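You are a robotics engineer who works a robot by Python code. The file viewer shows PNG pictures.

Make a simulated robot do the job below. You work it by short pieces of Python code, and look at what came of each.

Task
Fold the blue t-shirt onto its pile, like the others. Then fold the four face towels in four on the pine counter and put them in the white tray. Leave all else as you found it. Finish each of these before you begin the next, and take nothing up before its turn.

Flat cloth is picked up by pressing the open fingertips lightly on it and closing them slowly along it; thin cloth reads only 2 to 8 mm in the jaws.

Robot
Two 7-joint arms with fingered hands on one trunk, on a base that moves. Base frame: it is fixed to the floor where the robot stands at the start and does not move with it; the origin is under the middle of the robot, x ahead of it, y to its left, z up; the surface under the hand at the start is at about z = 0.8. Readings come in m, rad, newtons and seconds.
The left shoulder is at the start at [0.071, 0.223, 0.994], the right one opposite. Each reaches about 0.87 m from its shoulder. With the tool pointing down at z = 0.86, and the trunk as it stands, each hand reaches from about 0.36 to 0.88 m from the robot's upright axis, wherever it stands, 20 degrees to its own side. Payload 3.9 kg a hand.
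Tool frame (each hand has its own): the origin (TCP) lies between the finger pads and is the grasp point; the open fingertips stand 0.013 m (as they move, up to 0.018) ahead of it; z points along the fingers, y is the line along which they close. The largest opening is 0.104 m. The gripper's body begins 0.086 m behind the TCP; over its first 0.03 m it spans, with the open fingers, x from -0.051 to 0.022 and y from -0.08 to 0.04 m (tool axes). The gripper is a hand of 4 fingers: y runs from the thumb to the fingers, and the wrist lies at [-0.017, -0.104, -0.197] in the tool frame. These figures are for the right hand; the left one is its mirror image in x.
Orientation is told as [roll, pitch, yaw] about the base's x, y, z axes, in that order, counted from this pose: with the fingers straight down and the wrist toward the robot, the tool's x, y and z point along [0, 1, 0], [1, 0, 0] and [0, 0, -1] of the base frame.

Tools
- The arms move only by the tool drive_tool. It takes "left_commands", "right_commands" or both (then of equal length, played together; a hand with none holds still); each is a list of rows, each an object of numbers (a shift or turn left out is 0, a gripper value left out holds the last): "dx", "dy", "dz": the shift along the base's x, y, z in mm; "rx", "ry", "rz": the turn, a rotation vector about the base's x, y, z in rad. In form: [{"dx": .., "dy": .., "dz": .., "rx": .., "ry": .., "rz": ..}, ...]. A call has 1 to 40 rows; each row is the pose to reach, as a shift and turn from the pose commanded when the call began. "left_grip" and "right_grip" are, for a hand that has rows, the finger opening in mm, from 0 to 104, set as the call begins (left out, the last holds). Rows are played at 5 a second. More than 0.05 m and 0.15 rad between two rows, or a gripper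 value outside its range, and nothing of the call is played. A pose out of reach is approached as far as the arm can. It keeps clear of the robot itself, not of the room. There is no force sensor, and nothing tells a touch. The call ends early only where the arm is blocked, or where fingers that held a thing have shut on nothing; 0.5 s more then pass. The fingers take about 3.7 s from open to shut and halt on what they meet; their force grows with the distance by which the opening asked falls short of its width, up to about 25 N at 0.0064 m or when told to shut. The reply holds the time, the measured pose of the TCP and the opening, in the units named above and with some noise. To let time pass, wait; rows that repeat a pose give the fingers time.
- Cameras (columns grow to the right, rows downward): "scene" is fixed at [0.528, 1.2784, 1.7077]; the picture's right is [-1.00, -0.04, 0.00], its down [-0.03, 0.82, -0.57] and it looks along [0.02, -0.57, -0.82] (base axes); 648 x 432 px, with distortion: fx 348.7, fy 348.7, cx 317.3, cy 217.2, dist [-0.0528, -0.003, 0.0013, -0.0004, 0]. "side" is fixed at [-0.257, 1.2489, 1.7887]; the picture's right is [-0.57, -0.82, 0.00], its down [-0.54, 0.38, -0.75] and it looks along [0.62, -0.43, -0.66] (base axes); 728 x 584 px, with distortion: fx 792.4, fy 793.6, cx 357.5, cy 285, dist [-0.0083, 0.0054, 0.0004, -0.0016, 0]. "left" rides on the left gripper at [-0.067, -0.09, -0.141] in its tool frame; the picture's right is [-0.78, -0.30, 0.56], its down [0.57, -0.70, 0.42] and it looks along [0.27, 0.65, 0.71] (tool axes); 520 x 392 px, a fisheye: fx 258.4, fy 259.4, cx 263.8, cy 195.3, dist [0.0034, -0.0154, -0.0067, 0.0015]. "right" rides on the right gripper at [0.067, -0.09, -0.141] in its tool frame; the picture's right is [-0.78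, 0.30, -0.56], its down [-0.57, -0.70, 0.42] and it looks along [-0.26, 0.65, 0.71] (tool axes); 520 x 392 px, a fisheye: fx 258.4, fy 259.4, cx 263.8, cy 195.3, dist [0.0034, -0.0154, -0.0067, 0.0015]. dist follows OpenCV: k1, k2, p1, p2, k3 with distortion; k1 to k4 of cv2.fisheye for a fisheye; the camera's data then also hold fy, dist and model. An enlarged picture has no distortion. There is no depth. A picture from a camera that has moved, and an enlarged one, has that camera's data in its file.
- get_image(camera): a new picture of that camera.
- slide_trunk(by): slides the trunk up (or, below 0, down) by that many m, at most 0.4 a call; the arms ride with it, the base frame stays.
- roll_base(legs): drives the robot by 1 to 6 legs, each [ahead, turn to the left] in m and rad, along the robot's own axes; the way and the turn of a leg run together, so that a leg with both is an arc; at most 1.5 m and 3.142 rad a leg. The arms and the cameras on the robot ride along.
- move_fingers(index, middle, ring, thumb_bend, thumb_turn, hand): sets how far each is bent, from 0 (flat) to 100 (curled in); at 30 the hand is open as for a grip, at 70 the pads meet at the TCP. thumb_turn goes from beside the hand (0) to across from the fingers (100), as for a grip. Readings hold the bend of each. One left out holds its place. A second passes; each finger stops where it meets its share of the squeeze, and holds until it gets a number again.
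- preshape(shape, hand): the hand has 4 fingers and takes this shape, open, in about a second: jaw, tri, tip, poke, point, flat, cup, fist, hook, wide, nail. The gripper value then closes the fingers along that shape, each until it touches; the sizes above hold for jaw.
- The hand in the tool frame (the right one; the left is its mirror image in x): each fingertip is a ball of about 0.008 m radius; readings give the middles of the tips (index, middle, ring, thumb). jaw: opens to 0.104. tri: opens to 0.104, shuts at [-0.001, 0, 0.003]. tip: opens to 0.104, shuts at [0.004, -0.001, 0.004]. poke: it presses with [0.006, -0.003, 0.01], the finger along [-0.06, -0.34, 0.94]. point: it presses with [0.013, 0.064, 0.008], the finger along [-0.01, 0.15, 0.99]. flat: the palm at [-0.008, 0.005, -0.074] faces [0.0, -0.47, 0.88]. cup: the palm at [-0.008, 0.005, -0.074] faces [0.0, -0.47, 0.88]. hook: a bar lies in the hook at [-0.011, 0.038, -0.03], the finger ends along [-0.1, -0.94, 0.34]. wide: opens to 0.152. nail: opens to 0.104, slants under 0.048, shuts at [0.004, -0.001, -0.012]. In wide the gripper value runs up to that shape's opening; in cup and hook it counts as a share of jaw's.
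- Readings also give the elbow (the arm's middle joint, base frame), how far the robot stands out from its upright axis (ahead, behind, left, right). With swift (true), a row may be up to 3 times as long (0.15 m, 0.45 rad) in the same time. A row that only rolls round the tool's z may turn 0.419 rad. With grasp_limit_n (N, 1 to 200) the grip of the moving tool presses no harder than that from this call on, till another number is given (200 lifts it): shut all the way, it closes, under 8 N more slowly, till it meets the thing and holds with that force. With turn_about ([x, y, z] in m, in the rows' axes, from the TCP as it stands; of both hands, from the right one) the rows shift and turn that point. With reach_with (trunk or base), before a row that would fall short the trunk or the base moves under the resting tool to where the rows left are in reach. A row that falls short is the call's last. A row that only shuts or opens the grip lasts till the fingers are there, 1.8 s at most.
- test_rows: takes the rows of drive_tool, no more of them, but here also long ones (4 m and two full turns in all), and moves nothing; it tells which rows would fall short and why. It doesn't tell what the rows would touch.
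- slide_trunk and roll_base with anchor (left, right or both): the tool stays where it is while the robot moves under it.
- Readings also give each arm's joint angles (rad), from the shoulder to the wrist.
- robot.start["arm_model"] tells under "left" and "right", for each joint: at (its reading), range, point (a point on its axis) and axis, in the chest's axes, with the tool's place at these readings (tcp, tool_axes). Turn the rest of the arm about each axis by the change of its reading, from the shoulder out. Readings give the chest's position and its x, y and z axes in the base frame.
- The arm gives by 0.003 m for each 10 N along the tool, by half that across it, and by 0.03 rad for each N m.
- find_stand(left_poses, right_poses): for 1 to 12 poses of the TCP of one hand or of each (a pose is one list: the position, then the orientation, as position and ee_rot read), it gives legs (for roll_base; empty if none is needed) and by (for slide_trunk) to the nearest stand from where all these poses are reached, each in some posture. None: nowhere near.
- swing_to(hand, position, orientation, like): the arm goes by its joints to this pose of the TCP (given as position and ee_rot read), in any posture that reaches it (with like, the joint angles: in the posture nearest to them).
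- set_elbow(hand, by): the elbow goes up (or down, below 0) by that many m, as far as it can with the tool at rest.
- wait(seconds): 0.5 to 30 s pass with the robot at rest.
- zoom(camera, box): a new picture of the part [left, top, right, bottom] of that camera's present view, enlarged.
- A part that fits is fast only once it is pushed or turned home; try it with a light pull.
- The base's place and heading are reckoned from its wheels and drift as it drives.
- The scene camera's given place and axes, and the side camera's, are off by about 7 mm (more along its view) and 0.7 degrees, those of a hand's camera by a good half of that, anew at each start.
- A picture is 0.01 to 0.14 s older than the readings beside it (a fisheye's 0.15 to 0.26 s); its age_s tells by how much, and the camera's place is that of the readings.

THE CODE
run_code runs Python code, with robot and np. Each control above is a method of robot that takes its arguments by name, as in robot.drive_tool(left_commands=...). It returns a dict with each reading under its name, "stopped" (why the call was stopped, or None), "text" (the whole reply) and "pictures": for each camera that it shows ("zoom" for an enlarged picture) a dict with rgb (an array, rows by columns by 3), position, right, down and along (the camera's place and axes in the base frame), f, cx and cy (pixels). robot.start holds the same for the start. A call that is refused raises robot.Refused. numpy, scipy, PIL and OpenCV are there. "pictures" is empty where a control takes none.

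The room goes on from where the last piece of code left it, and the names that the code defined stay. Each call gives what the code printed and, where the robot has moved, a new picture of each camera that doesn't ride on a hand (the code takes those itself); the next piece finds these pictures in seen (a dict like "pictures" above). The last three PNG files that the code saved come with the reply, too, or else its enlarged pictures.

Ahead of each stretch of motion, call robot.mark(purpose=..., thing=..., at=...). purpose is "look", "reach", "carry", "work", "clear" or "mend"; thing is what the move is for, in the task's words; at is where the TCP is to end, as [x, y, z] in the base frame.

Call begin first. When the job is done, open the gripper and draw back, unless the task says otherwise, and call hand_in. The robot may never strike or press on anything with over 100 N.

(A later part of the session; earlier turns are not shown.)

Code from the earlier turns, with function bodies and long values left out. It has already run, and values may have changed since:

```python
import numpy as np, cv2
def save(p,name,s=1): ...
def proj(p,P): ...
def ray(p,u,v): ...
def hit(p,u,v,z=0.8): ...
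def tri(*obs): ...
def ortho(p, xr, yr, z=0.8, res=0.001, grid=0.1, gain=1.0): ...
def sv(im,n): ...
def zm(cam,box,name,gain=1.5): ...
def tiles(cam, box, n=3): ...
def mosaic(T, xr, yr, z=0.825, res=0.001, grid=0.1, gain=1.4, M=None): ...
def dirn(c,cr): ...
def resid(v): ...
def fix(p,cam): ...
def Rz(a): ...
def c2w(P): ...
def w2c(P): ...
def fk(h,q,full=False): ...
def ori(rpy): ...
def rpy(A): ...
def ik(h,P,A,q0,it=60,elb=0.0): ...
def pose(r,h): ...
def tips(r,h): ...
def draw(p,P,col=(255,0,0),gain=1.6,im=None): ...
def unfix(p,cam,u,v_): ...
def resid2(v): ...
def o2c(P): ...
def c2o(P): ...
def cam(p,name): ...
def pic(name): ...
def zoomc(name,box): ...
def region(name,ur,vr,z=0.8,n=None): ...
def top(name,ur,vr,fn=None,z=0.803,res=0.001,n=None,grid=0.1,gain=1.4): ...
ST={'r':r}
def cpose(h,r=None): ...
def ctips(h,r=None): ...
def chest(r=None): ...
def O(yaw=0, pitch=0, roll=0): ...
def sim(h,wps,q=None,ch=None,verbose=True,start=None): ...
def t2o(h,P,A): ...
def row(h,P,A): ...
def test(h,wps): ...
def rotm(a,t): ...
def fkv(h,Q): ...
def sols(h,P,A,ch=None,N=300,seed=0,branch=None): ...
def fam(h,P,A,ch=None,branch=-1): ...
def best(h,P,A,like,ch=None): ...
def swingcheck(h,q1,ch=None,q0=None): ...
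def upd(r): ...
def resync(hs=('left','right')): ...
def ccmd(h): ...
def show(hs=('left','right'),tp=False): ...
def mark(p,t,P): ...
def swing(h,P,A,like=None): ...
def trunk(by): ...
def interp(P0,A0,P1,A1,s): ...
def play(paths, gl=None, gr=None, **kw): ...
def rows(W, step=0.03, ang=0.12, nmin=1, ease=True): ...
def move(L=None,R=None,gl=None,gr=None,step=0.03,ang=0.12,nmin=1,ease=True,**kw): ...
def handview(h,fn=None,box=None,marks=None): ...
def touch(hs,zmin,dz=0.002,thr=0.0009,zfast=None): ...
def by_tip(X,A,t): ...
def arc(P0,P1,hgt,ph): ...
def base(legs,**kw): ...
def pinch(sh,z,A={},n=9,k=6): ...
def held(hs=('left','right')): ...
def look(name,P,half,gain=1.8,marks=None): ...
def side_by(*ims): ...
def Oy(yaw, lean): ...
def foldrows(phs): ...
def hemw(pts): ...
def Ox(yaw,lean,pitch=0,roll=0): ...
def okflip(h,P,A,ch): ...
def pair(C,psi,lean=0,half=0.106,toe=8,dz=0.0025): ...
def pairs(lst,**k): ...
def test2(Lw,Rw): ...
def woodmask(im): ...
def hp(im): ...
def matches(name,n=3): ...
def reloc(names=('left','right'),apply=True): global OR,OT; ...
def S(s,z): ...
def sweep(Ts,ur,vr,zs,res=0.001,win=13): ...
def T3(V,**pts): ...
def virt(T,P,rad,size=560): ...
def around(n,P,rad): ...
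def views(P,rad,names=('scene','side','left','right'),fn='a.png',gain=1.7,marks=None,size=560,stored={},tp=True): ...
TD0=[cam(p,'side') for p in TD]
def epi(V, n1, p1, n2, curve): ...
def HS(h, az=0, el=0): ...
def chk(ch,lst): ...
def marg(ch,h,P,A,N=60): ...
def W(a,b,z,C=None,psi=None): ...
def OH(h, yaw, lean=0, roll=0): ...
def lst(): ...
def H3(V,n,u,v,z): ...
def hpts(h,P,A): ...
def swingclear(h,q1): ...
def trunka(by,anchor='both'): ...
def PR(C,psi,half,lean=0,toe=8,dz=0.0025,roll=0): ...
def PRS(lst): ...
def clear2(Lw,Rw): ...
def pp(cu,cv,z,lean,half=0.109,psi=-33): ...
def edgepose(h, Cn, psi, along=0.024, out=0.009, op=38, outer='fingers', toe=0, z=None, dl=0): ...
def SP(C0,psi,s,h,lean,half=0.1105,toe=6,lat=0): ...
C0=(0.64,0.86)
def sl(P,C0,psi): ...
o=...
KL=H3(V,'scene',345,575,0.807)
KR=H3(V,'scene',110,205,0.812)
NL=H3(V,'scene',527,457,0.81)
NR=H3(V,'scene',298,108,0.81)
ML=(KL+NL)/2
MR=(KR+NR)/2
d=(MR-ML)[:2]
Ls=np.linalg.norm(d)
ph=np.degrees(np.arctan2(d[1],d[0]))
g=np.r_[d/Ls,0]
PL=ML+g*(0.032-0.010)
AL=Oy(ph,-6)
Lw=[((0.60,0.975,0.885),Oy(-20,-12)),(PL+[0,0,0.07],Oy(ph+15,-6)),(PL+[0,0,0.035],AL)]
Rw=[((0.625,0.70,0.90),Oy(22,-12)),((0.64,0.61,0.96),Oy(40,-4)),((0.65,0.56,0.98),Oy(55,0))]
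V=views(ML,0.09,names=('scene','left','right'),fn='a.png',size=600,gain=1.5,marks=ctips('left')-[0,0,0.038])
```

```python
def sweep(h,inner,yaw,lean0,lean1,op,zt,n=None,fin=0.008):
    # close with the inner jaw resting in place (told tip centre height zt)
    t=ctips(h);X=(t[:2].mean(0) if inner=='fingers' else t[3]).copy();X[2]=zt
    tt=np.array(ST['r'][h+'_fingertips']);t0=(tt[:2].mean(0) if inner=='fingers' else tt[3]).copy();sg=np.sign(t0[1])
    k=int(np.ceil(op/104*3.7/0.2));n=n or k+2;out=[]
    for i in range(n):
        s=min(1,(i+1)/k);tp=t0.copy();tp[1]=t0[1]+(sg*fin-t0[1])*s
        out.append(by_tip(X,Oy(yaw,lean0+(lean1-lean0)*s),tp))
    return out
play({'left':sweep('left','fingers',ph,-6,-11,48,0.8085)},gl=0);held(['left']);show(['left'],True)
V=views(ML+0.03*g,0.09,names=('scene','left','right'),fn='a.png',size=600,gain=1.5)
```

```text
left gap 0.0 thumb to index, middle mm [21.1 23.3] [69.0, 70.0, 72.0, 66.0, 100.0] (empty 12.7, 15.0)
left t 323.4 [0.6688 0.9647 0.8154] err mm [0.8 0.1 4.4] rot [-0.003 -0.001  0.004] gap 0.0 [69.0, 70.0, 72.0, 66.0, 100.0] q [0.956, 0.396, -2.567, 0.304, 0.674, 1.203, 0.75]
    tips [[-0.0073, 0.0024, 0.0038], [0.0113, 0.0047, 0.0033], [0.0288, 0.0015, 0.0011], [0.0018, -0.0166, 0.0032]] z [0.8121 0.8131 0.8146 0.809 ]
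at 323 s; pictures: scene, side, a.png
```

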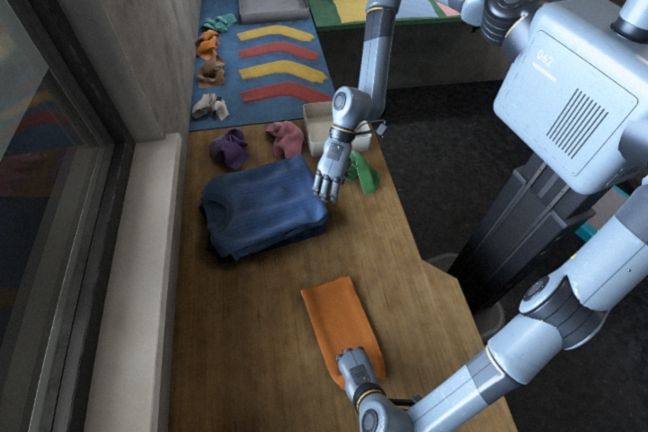

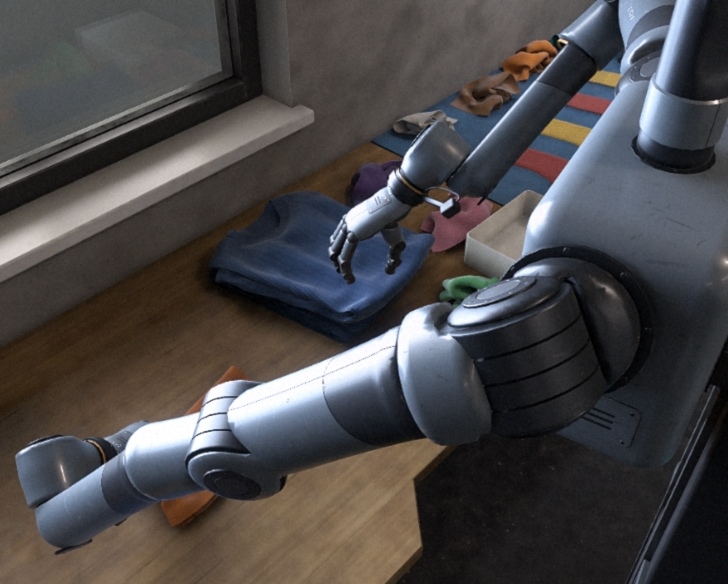

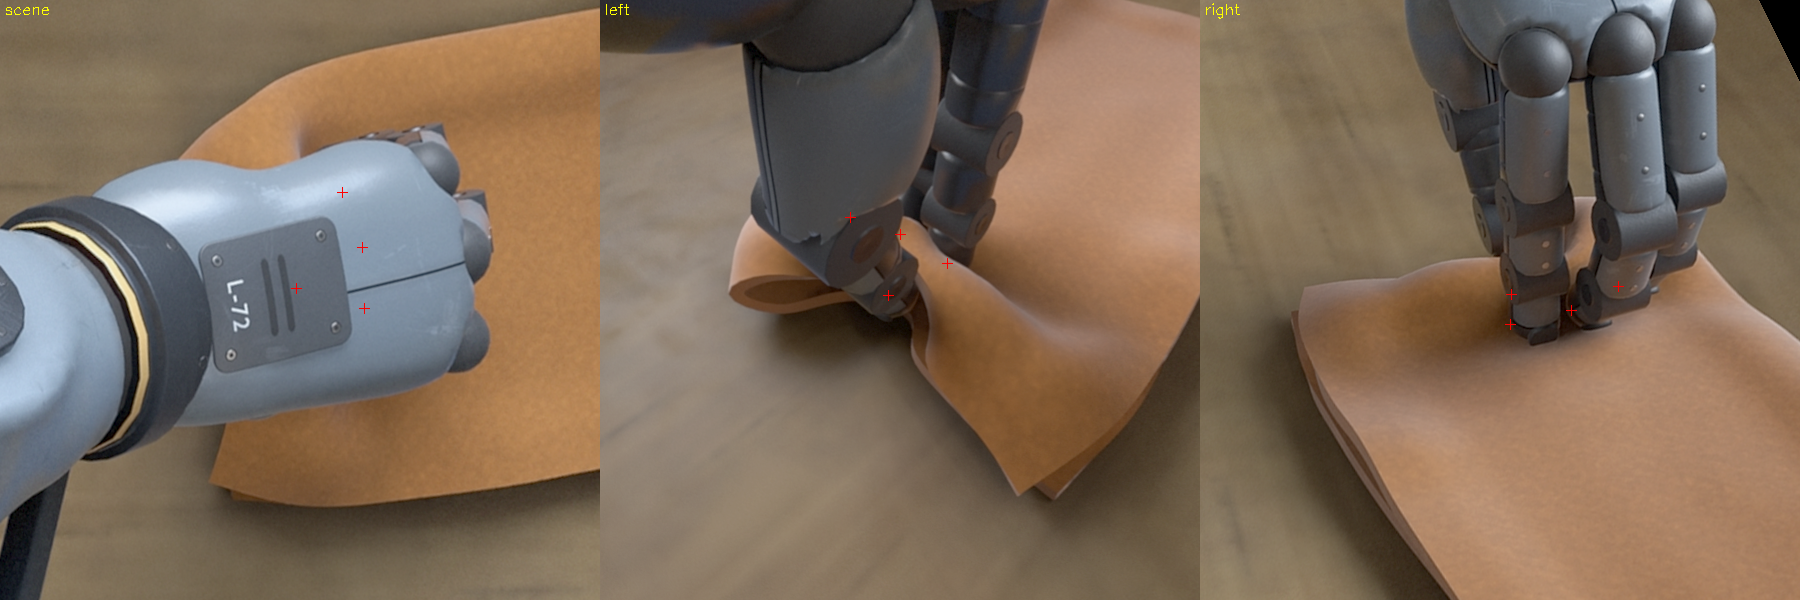

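```python
def GP(M,g,ph,x,h,lean,lat=0):
    P=np.array([M[0],M[1],0.801])+x*g+lat*np.array([-g[1],g[0],0]);P[2]+=h;return P,Oy(ph,lean)
Lw=[GP(ML,g,ph,*x) for x in [(0.055,0.045,-8),(0.095,0.085,0),(0.14,0.095,10),(0.185,0.074,20),(0.208,0.052,24)]]
t=test('left',Lw+[GP(ML,g,ph,0.228,0.03,25),GP(ML,g,ph,0.29,0.035,25)])
if 'every row' in t['text']:
    mark('work','orange face towel',GP(ML,g,ph,0.228,0.03,25)[0]);move(L=Lw,step=0.02)
held(['left']);show(['left'])
V=views(ML+0.2*g+[0,0,0.01],0.13,fn='a.png',size=600,gain=1.5)
```

```text
left every row is in reach
left fingertips at the last pose, as now bent (base frame): [[0.581, 0.863, 0.833], [0.598, 0.869, 0.832], [0.614, 0.878, 0.836], [0.582, 0.882, 0.842]]
left gap 0.0 thumb to index, middle mm [21.2 23.1] [70.0, 71.0, 72.0, 66.0, 100.0] (empty 12.7, 15.0)
left t 326.5 [0.6949 0.8052 0.8546] err mm [-0.   1.4  1.6] rot [-0.009  0.001  0.002] gap 0.0 [70.0, 71.0, 72.0, 66.0, 100.0] q [1.388, 0.251, -2.309, 0.777, -0.483, 0.675, 1.812]
at 327 s; pictures: scene, side, a.png
```

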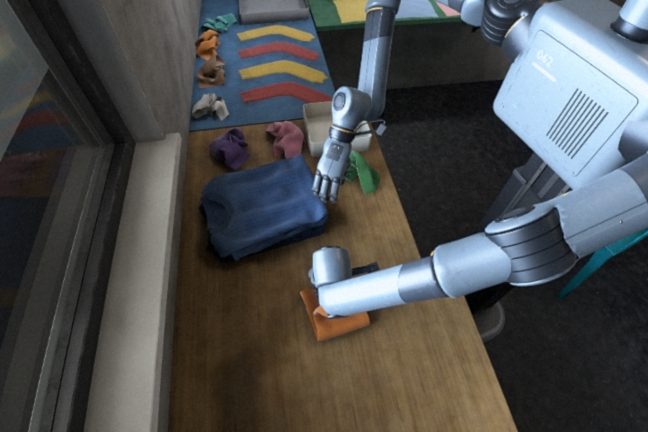

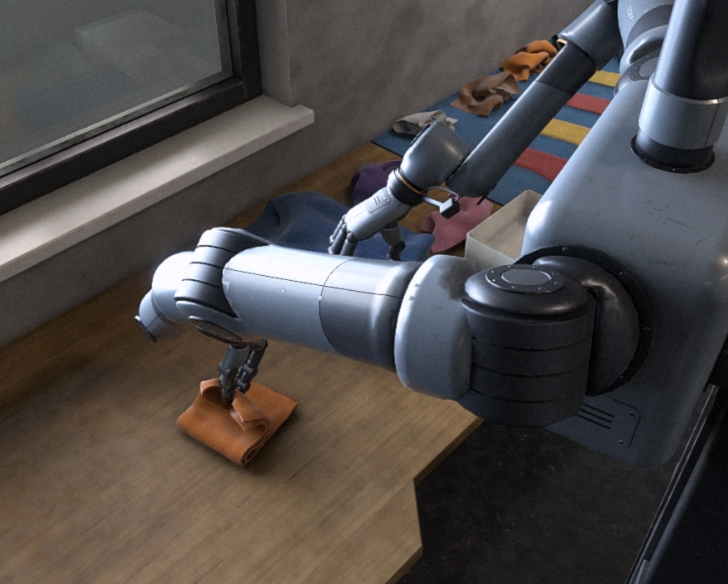

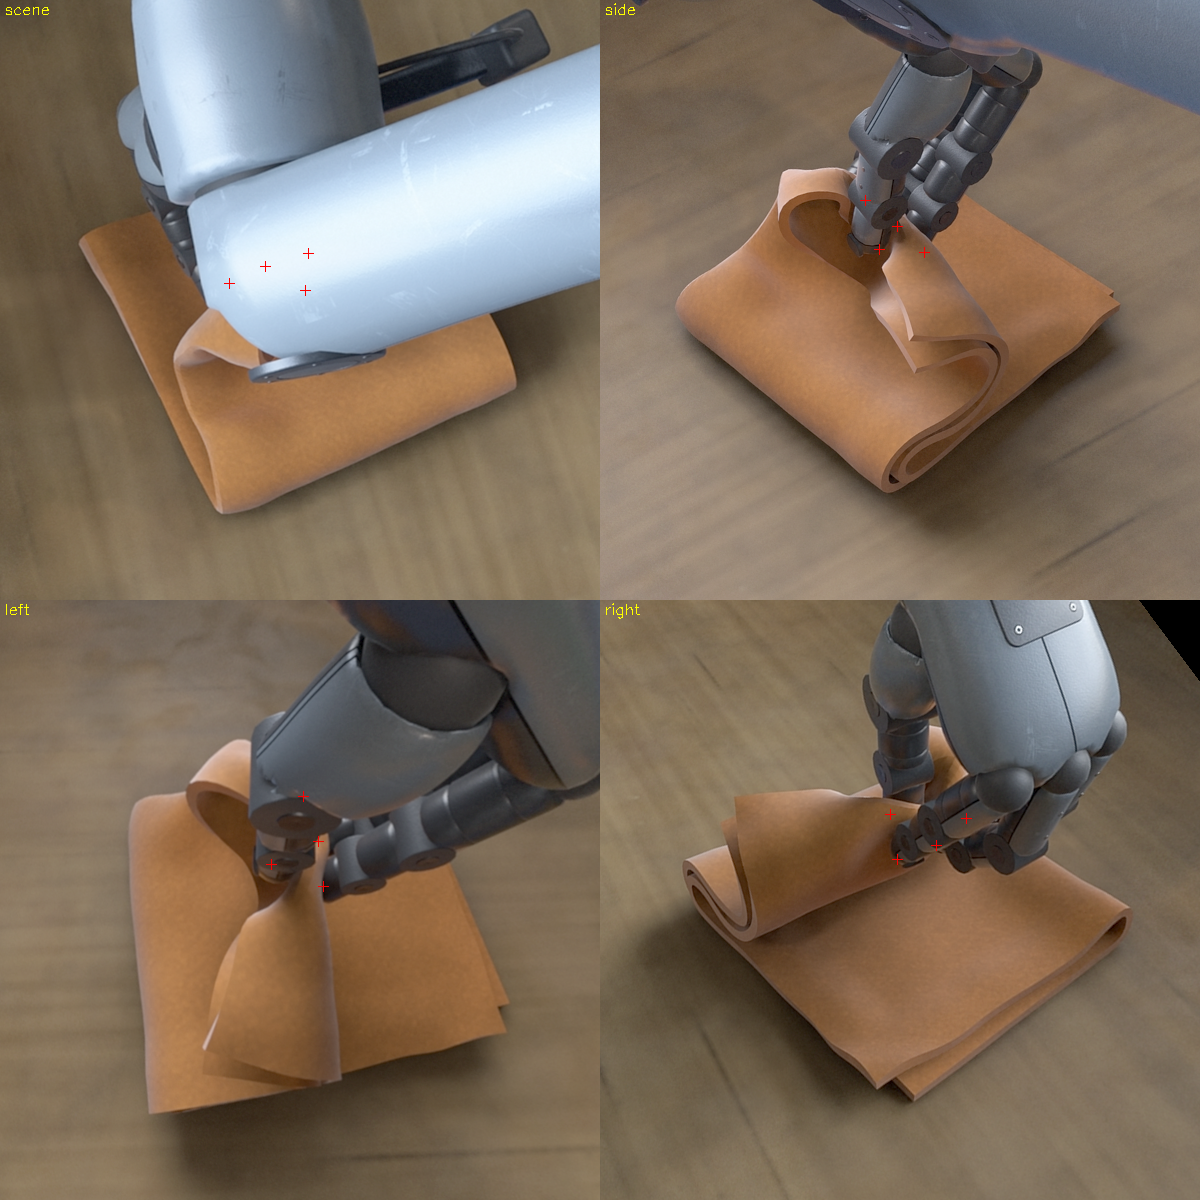

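```python
def gl_(P,M=None,gg=None):
    M=ML if M is None else M;gg=g if gg is None else gg;d=np.array(P)-[M[0],M[1],0.801];return np.round([d@gg,d@[-gg[1],gg[0],0],d[2]],4)
for n,k in dict(KR=dict(scene=(80,242),right=(1130,912)),NRtop=dict(side=(1118,303),left=(506,1033),right=(878,1088)),NRbot=dict(side=(1112,291),left=(509,1003),right=(915,1100)),spN=dict(scene=(515,385),side=(886,488)),spK=dict(scene=(222,512),side=(677,305)),c1=dict(side=(910,337),left=(205,1048),right=(736,797))).items():
    print(n,gl_(T3(V,**k)))
print(gl_(cpose('left')[0]))
```

```text
[0.7782 0.7594 0.8176] res mm [0.6 0.6]
KR [0.2662 0.0744 0.0166]
[0.6386 0.7311 0.8148] res mm [3.  4.6 2.8]
NRtop [ 0.2699 -0.068   0.0138]
[0.6509 0.7247 0.807 ] res mm [2.9 4.3 2.5]
NRbot [ 0.2783 -0.057   0.006 ]
[0.615  0.8726 0.8151] res mm [0.4 0.4]
spN [ 0.1265 -0.0668  0.0141]
[0.7503 0.8913 0.812 ] res mm [0.8 0.8]
spK [0.1314 0.0697 0.011 ]
[0.6348 0.8437 0.8728] res mm [2.5 3.6 1.6]
c1 [ 0.1583 -0.0522  0.0718]
[0.2066 0.0002 0.0536]
at 327 s; pictures: none, as the robot has not moved
```

```python
move(L=[GP(ML,g,ph,0.221,0.04,25),GP(ML,g,ph,0.23,0.031,24)],step=0.012)
mark('clear','orange face towel',GP(ML,g,ph,0.29,0.07,12)[0])
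play({'left':[GP(ML,g,ph,*x) for x in [(0.23,0.031,22),(0.229,0.032,19),(0.229,0.032,16),(0.231,0.032,14),(0.24,0.032,13),(0.254,0.032,12),(0.268,0.033,12),(0.282,0.036,12),(0.292,0.048,11),(0.294,0.07,10)]]},gl=34)
show(['left'])
V=views(ML+0.2*g+[0,0,0.01],0.13,fn='a.png',size=600,gain=1.5)
```

```text
left t 330.3 [0.7097 0.7196 0.8729] err mm [0.  0.5 1.9] rot [-0.002 -0.006  0.005] gap 0.0357 [57.0, 57.0, 57.0, 56.0, 100.0] q [1.288, 0.23, -2.035, 0.73, -0.532, 0.661, 1.737]
at 330 s; pictures: scene, side, a.png
```

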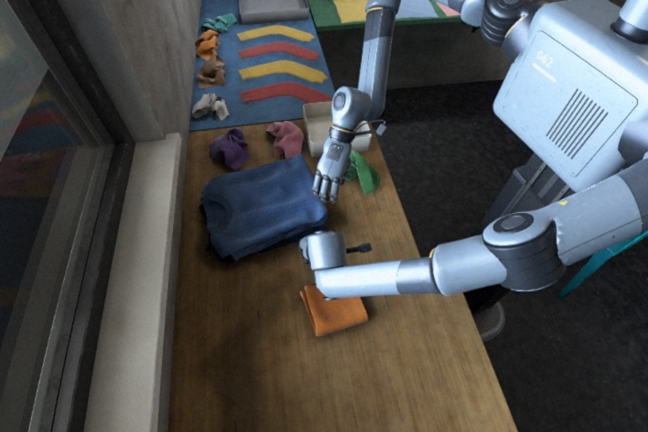

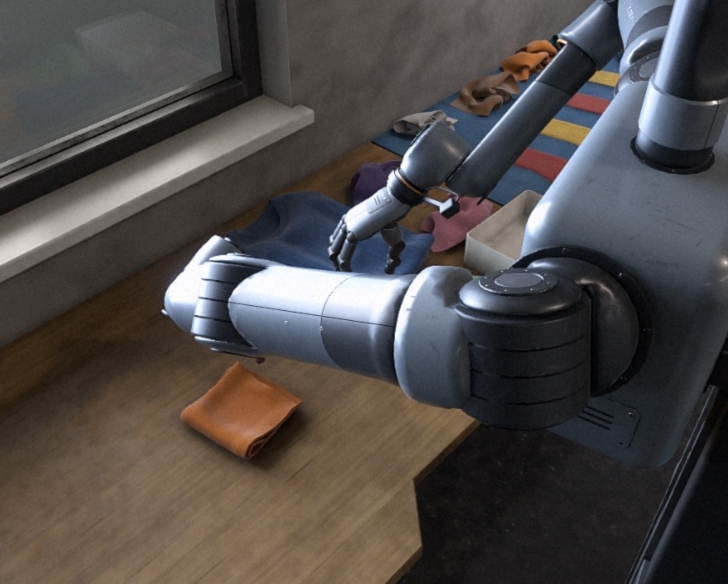

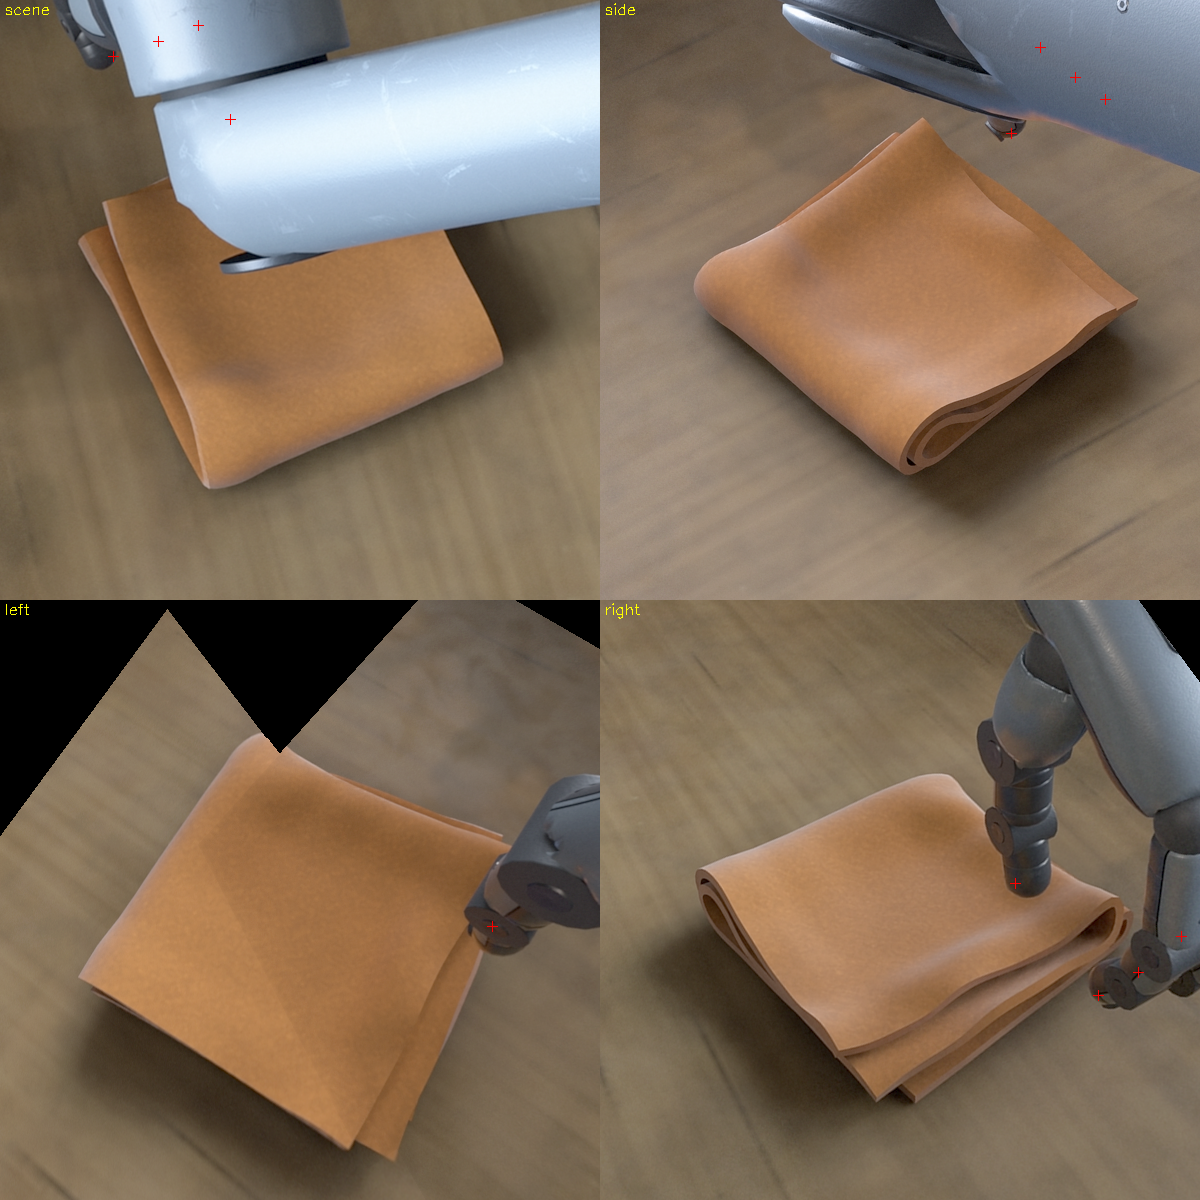

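```python
sN=T3(V,scene=(503,360),side=(903,468));sK=T3(V,scene=(208,487),side=(695,290));print(gl_(sN),gl_(sK))
print(gl_(T3(V,side=(1117,311),left=(350,1148),right=(842,1050))),gl_(T3(V,scene=(104,203),side=(922,118),right=(1120,900))))
MS=(sN+sK)/2;phs=np.degrees(np.arctan2(*(sK-sN)[[1,0]]))+90;print(MS,phs)
fs=np.array([np.cos(np.radians(phs)),np.sin(np.radians(phs)),0])
PRr=MS+fs*(0.009-0.029);PRr[2]=0.8215;AR=Oy(phs,13)
Lw=[((0.70,0.80,0.95),Oy(-60,5)),((0.67,0.97,1.0),OH('left',-15,0,15)),((0.65,1.10,1.02),OH('left',20,0,35))]
Rw=[((0.65,0.58,0.975),Oy(62,2)),((0.665,0.71,0.93),Oy(82,8)),(PRr+[0,0,0.05],AR)]
clear2(Lw,Rw);test2(Lw,Rw)
```

```text
[0.6173 0.862  0.8188] res mm [0.1 0.1]
[0.7532 0.8797 0.812 ] res mm [0.2 0.2]
[ 0.1373 -0.0664  0.0178] [0.1433 0.0706 0.011 ]
[0.629  0.7416 0.8285] res mm [1.6 3.6 3.3]
[0.764  0.7521 0.8364] res mm [0.6 0.3 0.6]
[ 0.2579 -0.0756  0.0275] [0.2709 0.0591 0.0354]
[0.6853 0.8708 0.8154] 97.41743284079081
hand clearance [np.float64(0.156), np.float64(0.207), np.float64(0.219)]
every row is in reach
at 330 s; pictures: scene, side
```

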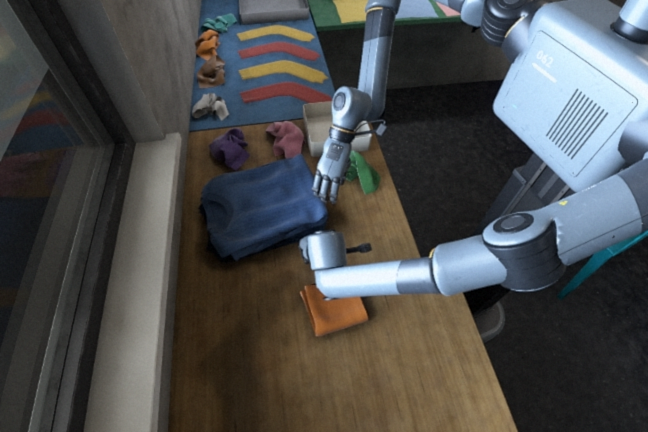

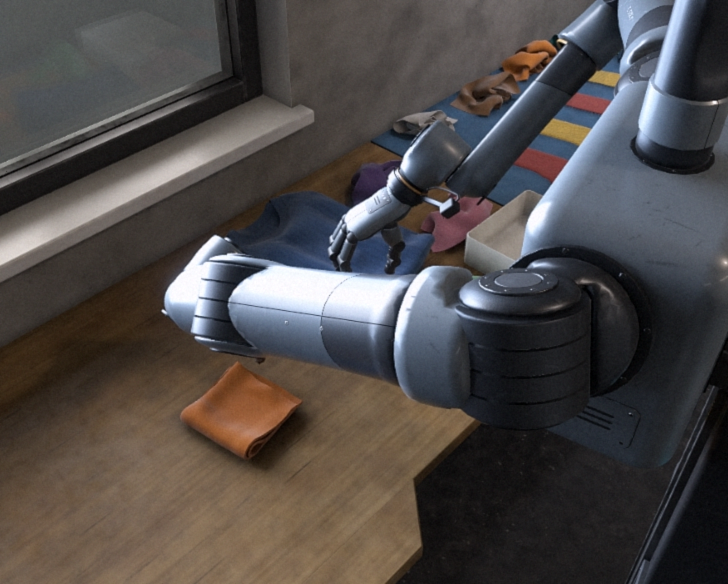

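```python
mark('reach','orange face towel',PRr)
move(Lw,Rw,gr=42,step=0.035,ang=0.14)
show(tp=True)
V=views(MS,0.1,names=('scene','side','right'),fn='a.png',size=600,gain=1.5,marks=ctips('right')-[0,0,0.05])
```

```text
left t 334.7 [0.6492 1.1026 1.0219] err mm [-0.8  2.6  1.9] rot [ 0.002 -0.005  0.009] gap 0.0357 [57.0, 57.0, 57.0, 56.0, 100.0] q [0.719, 1.532, -1.41, 1.689, 0.04, 0.127, 2.224]
    tips [[-0.0083, 0.0248, 0.0039], [0.0103, 0.0258, 0.0042], [0.0314, 0.0247, 0.0001], [0.0002, -0.0266, 0.003]] z [1.0236 1.0127 1.0039 1.0192]
right t 334.7 [0.6878 0.852  0.8715] err mm [-0.1  1.   0. ] rot [-0.001  0.003 -0.003] gap 0.0422 [54.0, 54.0, 53.0, 53.0, 100.0] q [1.51, 0.08, -2.569, 0.836, 0.236, 0.52, 1.609]
    tips [[0.009, 0.0275, 0.0037], [-0.0111, 0.029, 0.0042], [-0.0315, 0.0302, 0.0017], [-0.0004, -0.0293, 0.0026]] z [0.8617 0.8608 0.8629 0.8756]
at 335 s; pictures: scene, side, a.png
```

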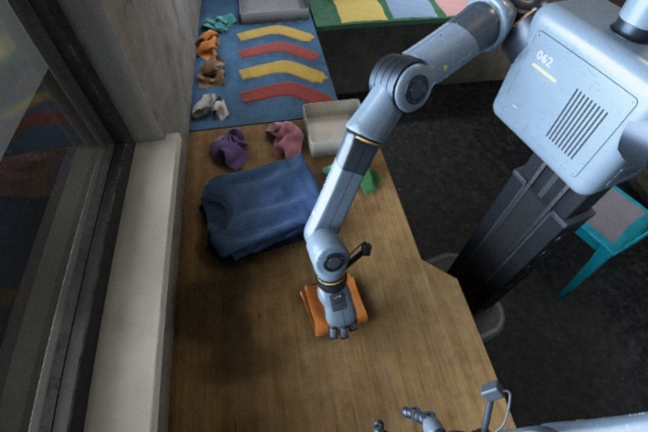

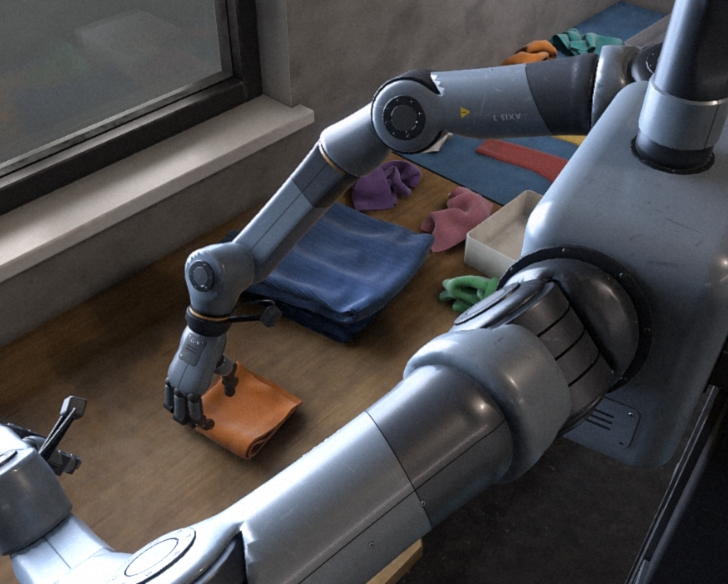

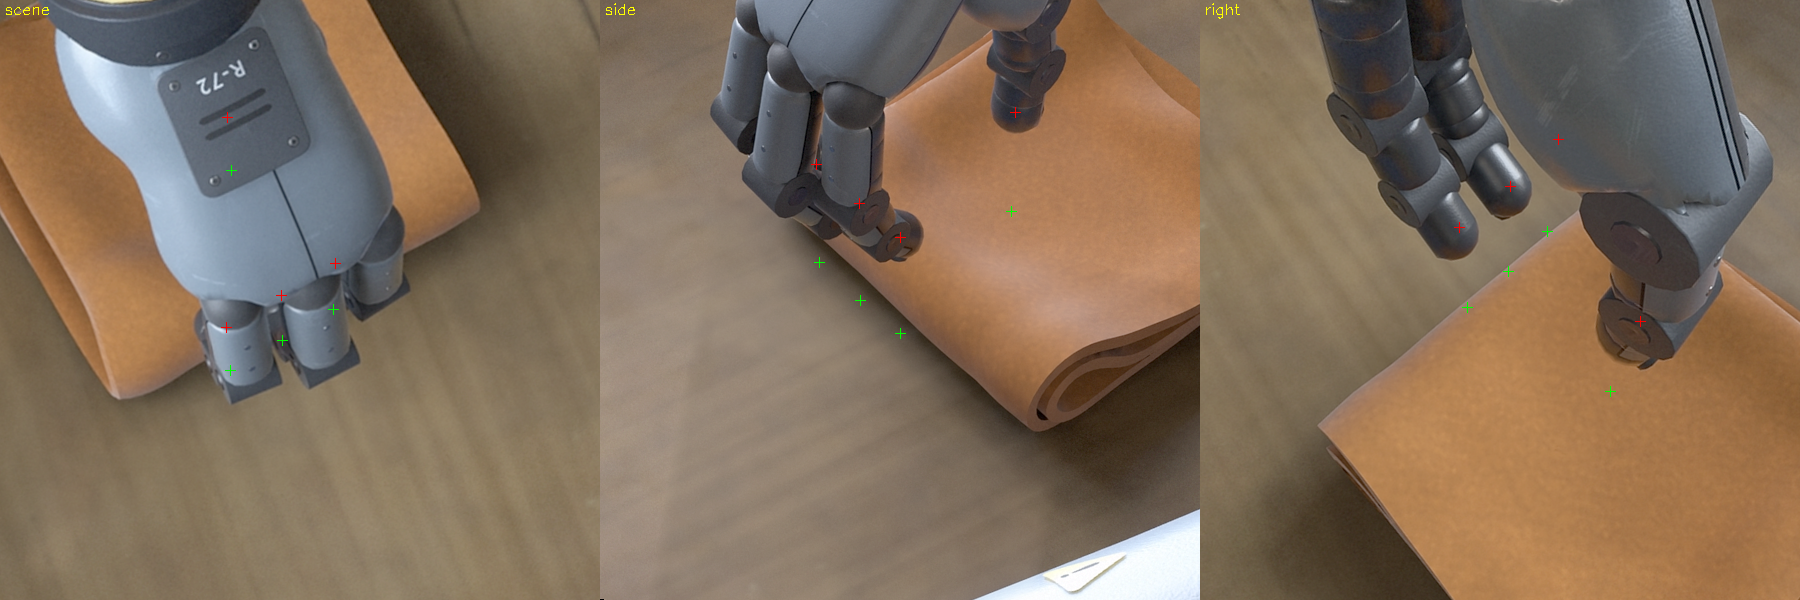

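```python
PRr=PRr+0.002*fs
t=test('right',[(PRr+[0,0,0.02],AR),(PRr-[0,0,0.002],AR)])
if 'every row' in t['text']:move(R=[(PRr,AR)],step=0.014)
show(['right'],True)
V=views(MS,0.08,names=('side','right'),fn='a.png',size=600,gain=1.5)
```

```text
right every row is in reach
right fingertips at the last pose, as now bent (base frame): [[0.522, 1.011, 0.809], [0.541, 1.019, 0.809], [0.56, 1.027, 0.812], [0.549, 0.962, 0.823]]
right t 336.2 [0.6881 0.8544 0.8227] err mm [0.5 1.4 1.2] rot [-0.     0.002 -0.004] gap 0.0424 [54.0, 55.0, 53.0, 53.0, 100.0] q [1.206, -0.038, -2.51, 0.356, 0.016, 0.686, 1.686]
    tips [[0.009, 0.0275, 0.0037], [-0.0104, 0.0282, 0.0041], [-0.0318, 0.0283, 0.0005], [0.0002, -0.0299, 0.0029]] z [0.8129 0.8123 0.8158 0.8266]
at 336 s; pictures: scene, side, a.png
```

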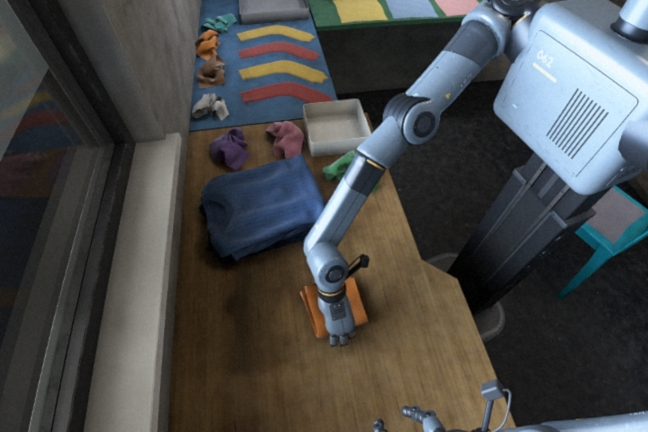

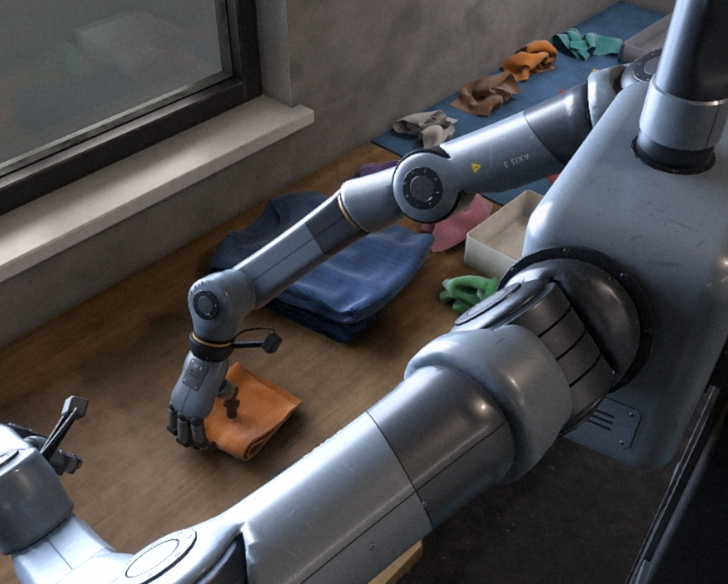

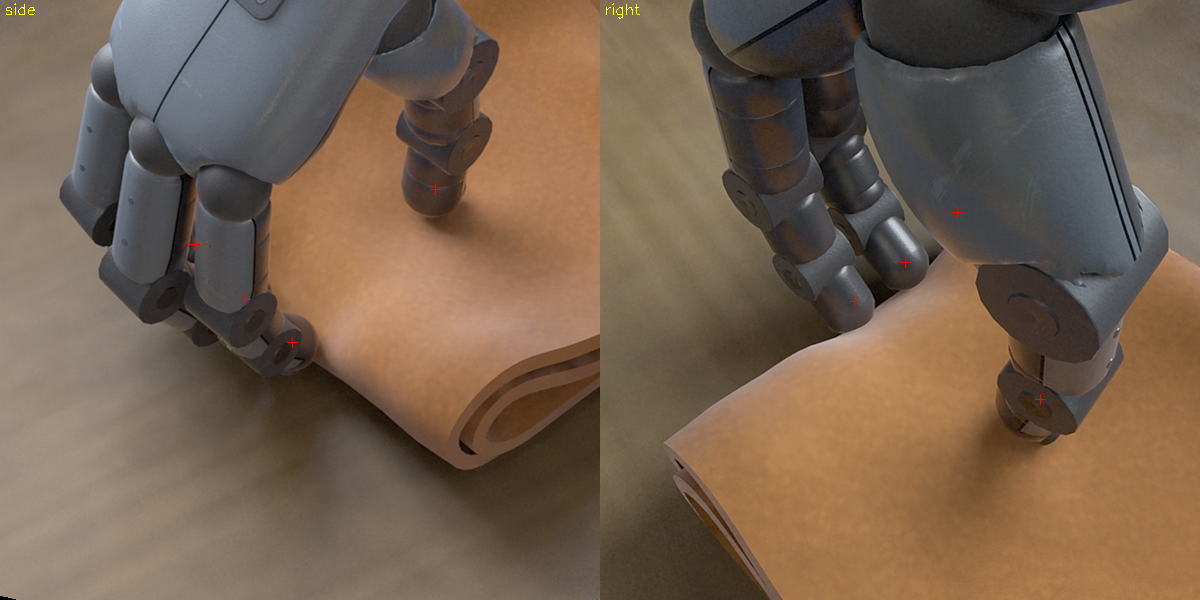

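```python
rw=sweep('right','thumb',phs,12,18,42,0.8215,fin=0.013)
play({'right':rw},gr=0);held(['right']);show(['right'],True)
V=views(MS-0.02*fs,0.09,names=('scene','side','right'),fn='a.png',size=600,gain=1.5)
```

```text
right gap 0.0082 thumb to index, middle mm [30.5 29.9] [70.0, 70.0, 71.0, 61.0, 100.0] (empty 12.7, 15.0)
right t 338.6 [0.6905 0.8388 0.8203] err mm [0.4 0.9 0.1] rot [-0.002  0.002  0.001] gap 0.0082 [70.0, 70.0, 71.0, 61.0, 100.0] q [1.185, -0.072, -2.567, 0.267, -0.063, 0.756, 1.78]
    tips [[0.006, 0.0095, 0.0029], [-0.0114, 0.008, 0.0045], [-0.03, 0.0044, 0.0012], [-0.0014, -0.0201, 0.0029]] z [0.8146 0.8135 0.8177 0.8238]
at 339 s; pictures: scene, side, a.png
```

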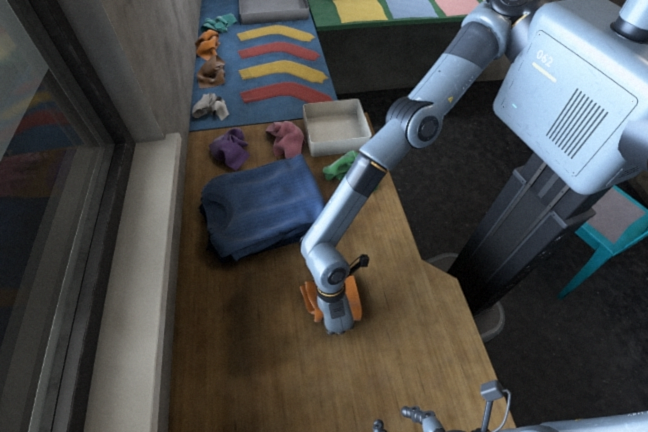

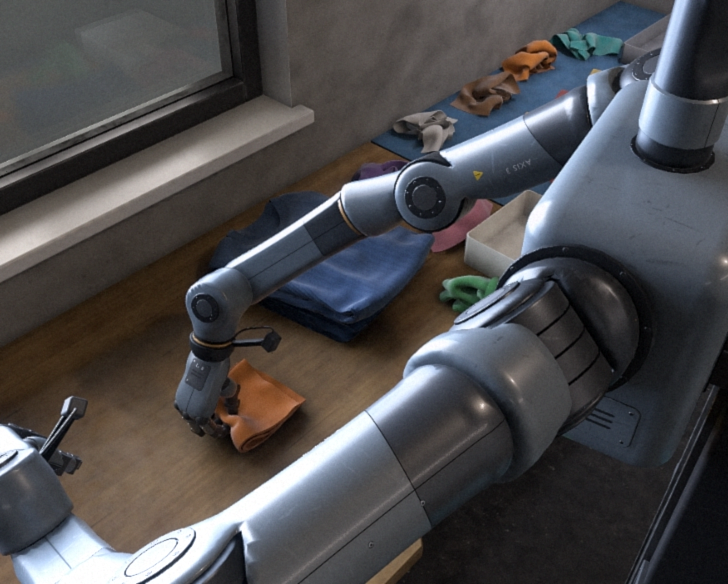

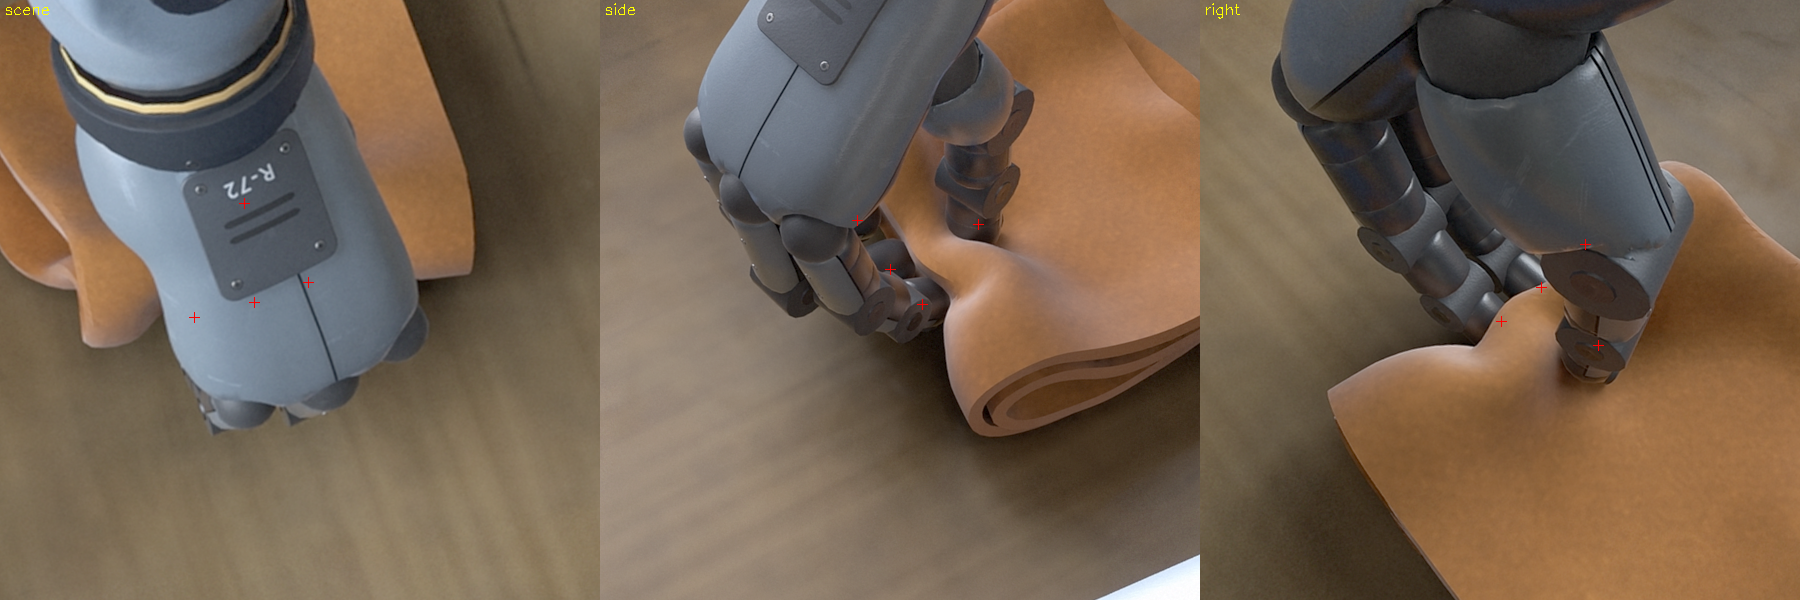

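```python
im,T=top('scene',(0.42,0.72),(0.0,0.30),None,z=0.874,res=0.0005,grid=0.05)
im2=mosaic(TD0,(0.42,0.72),(0.0,0.30),z=0.874,res=0.0005,grid=0.05,gain=1.4)
im3=mosaic(T,(0.42,0.72),(0.0,0.30),z=0.804,res=0.0005,grid=0.05,gain=1.4)
sv(np.hstack([im,im2,im3]),'a.png')
Rw=[((0.69,0.825,0.87),Oy(phs,18)),((0.685,0.76,0.97),Oy(88,18)),((0.66,0.58,1.06),Oy(60,18)),((0.61,0.32,1.06),Oy(22,20)),((0.555,0.152,1.03),Oy(0,22))]
t=test('right',Rw+[((0.54,0.152,0.93),Oy(0,22)),((0.605,0.152,0.84),Oy(0,8))])
```

```text
right right hand would fall short: row 7 (row 7: the arm can't take that pose from this posture; short by 0.083 m and 0.209 rad; another posture of the arm reaches the last pose; with reach_with the robot looks for a place from which the rows are in reach)
right fingertips at the last pose, as now bent (base frame): [[0.61, 0.292, 0.836], [0.611, 0.274, 0.834], [0.613, 0.255, 0.838], [0.584, 0.277, 0.84]]
at 339 s; pictures: scene, side, a.png
```

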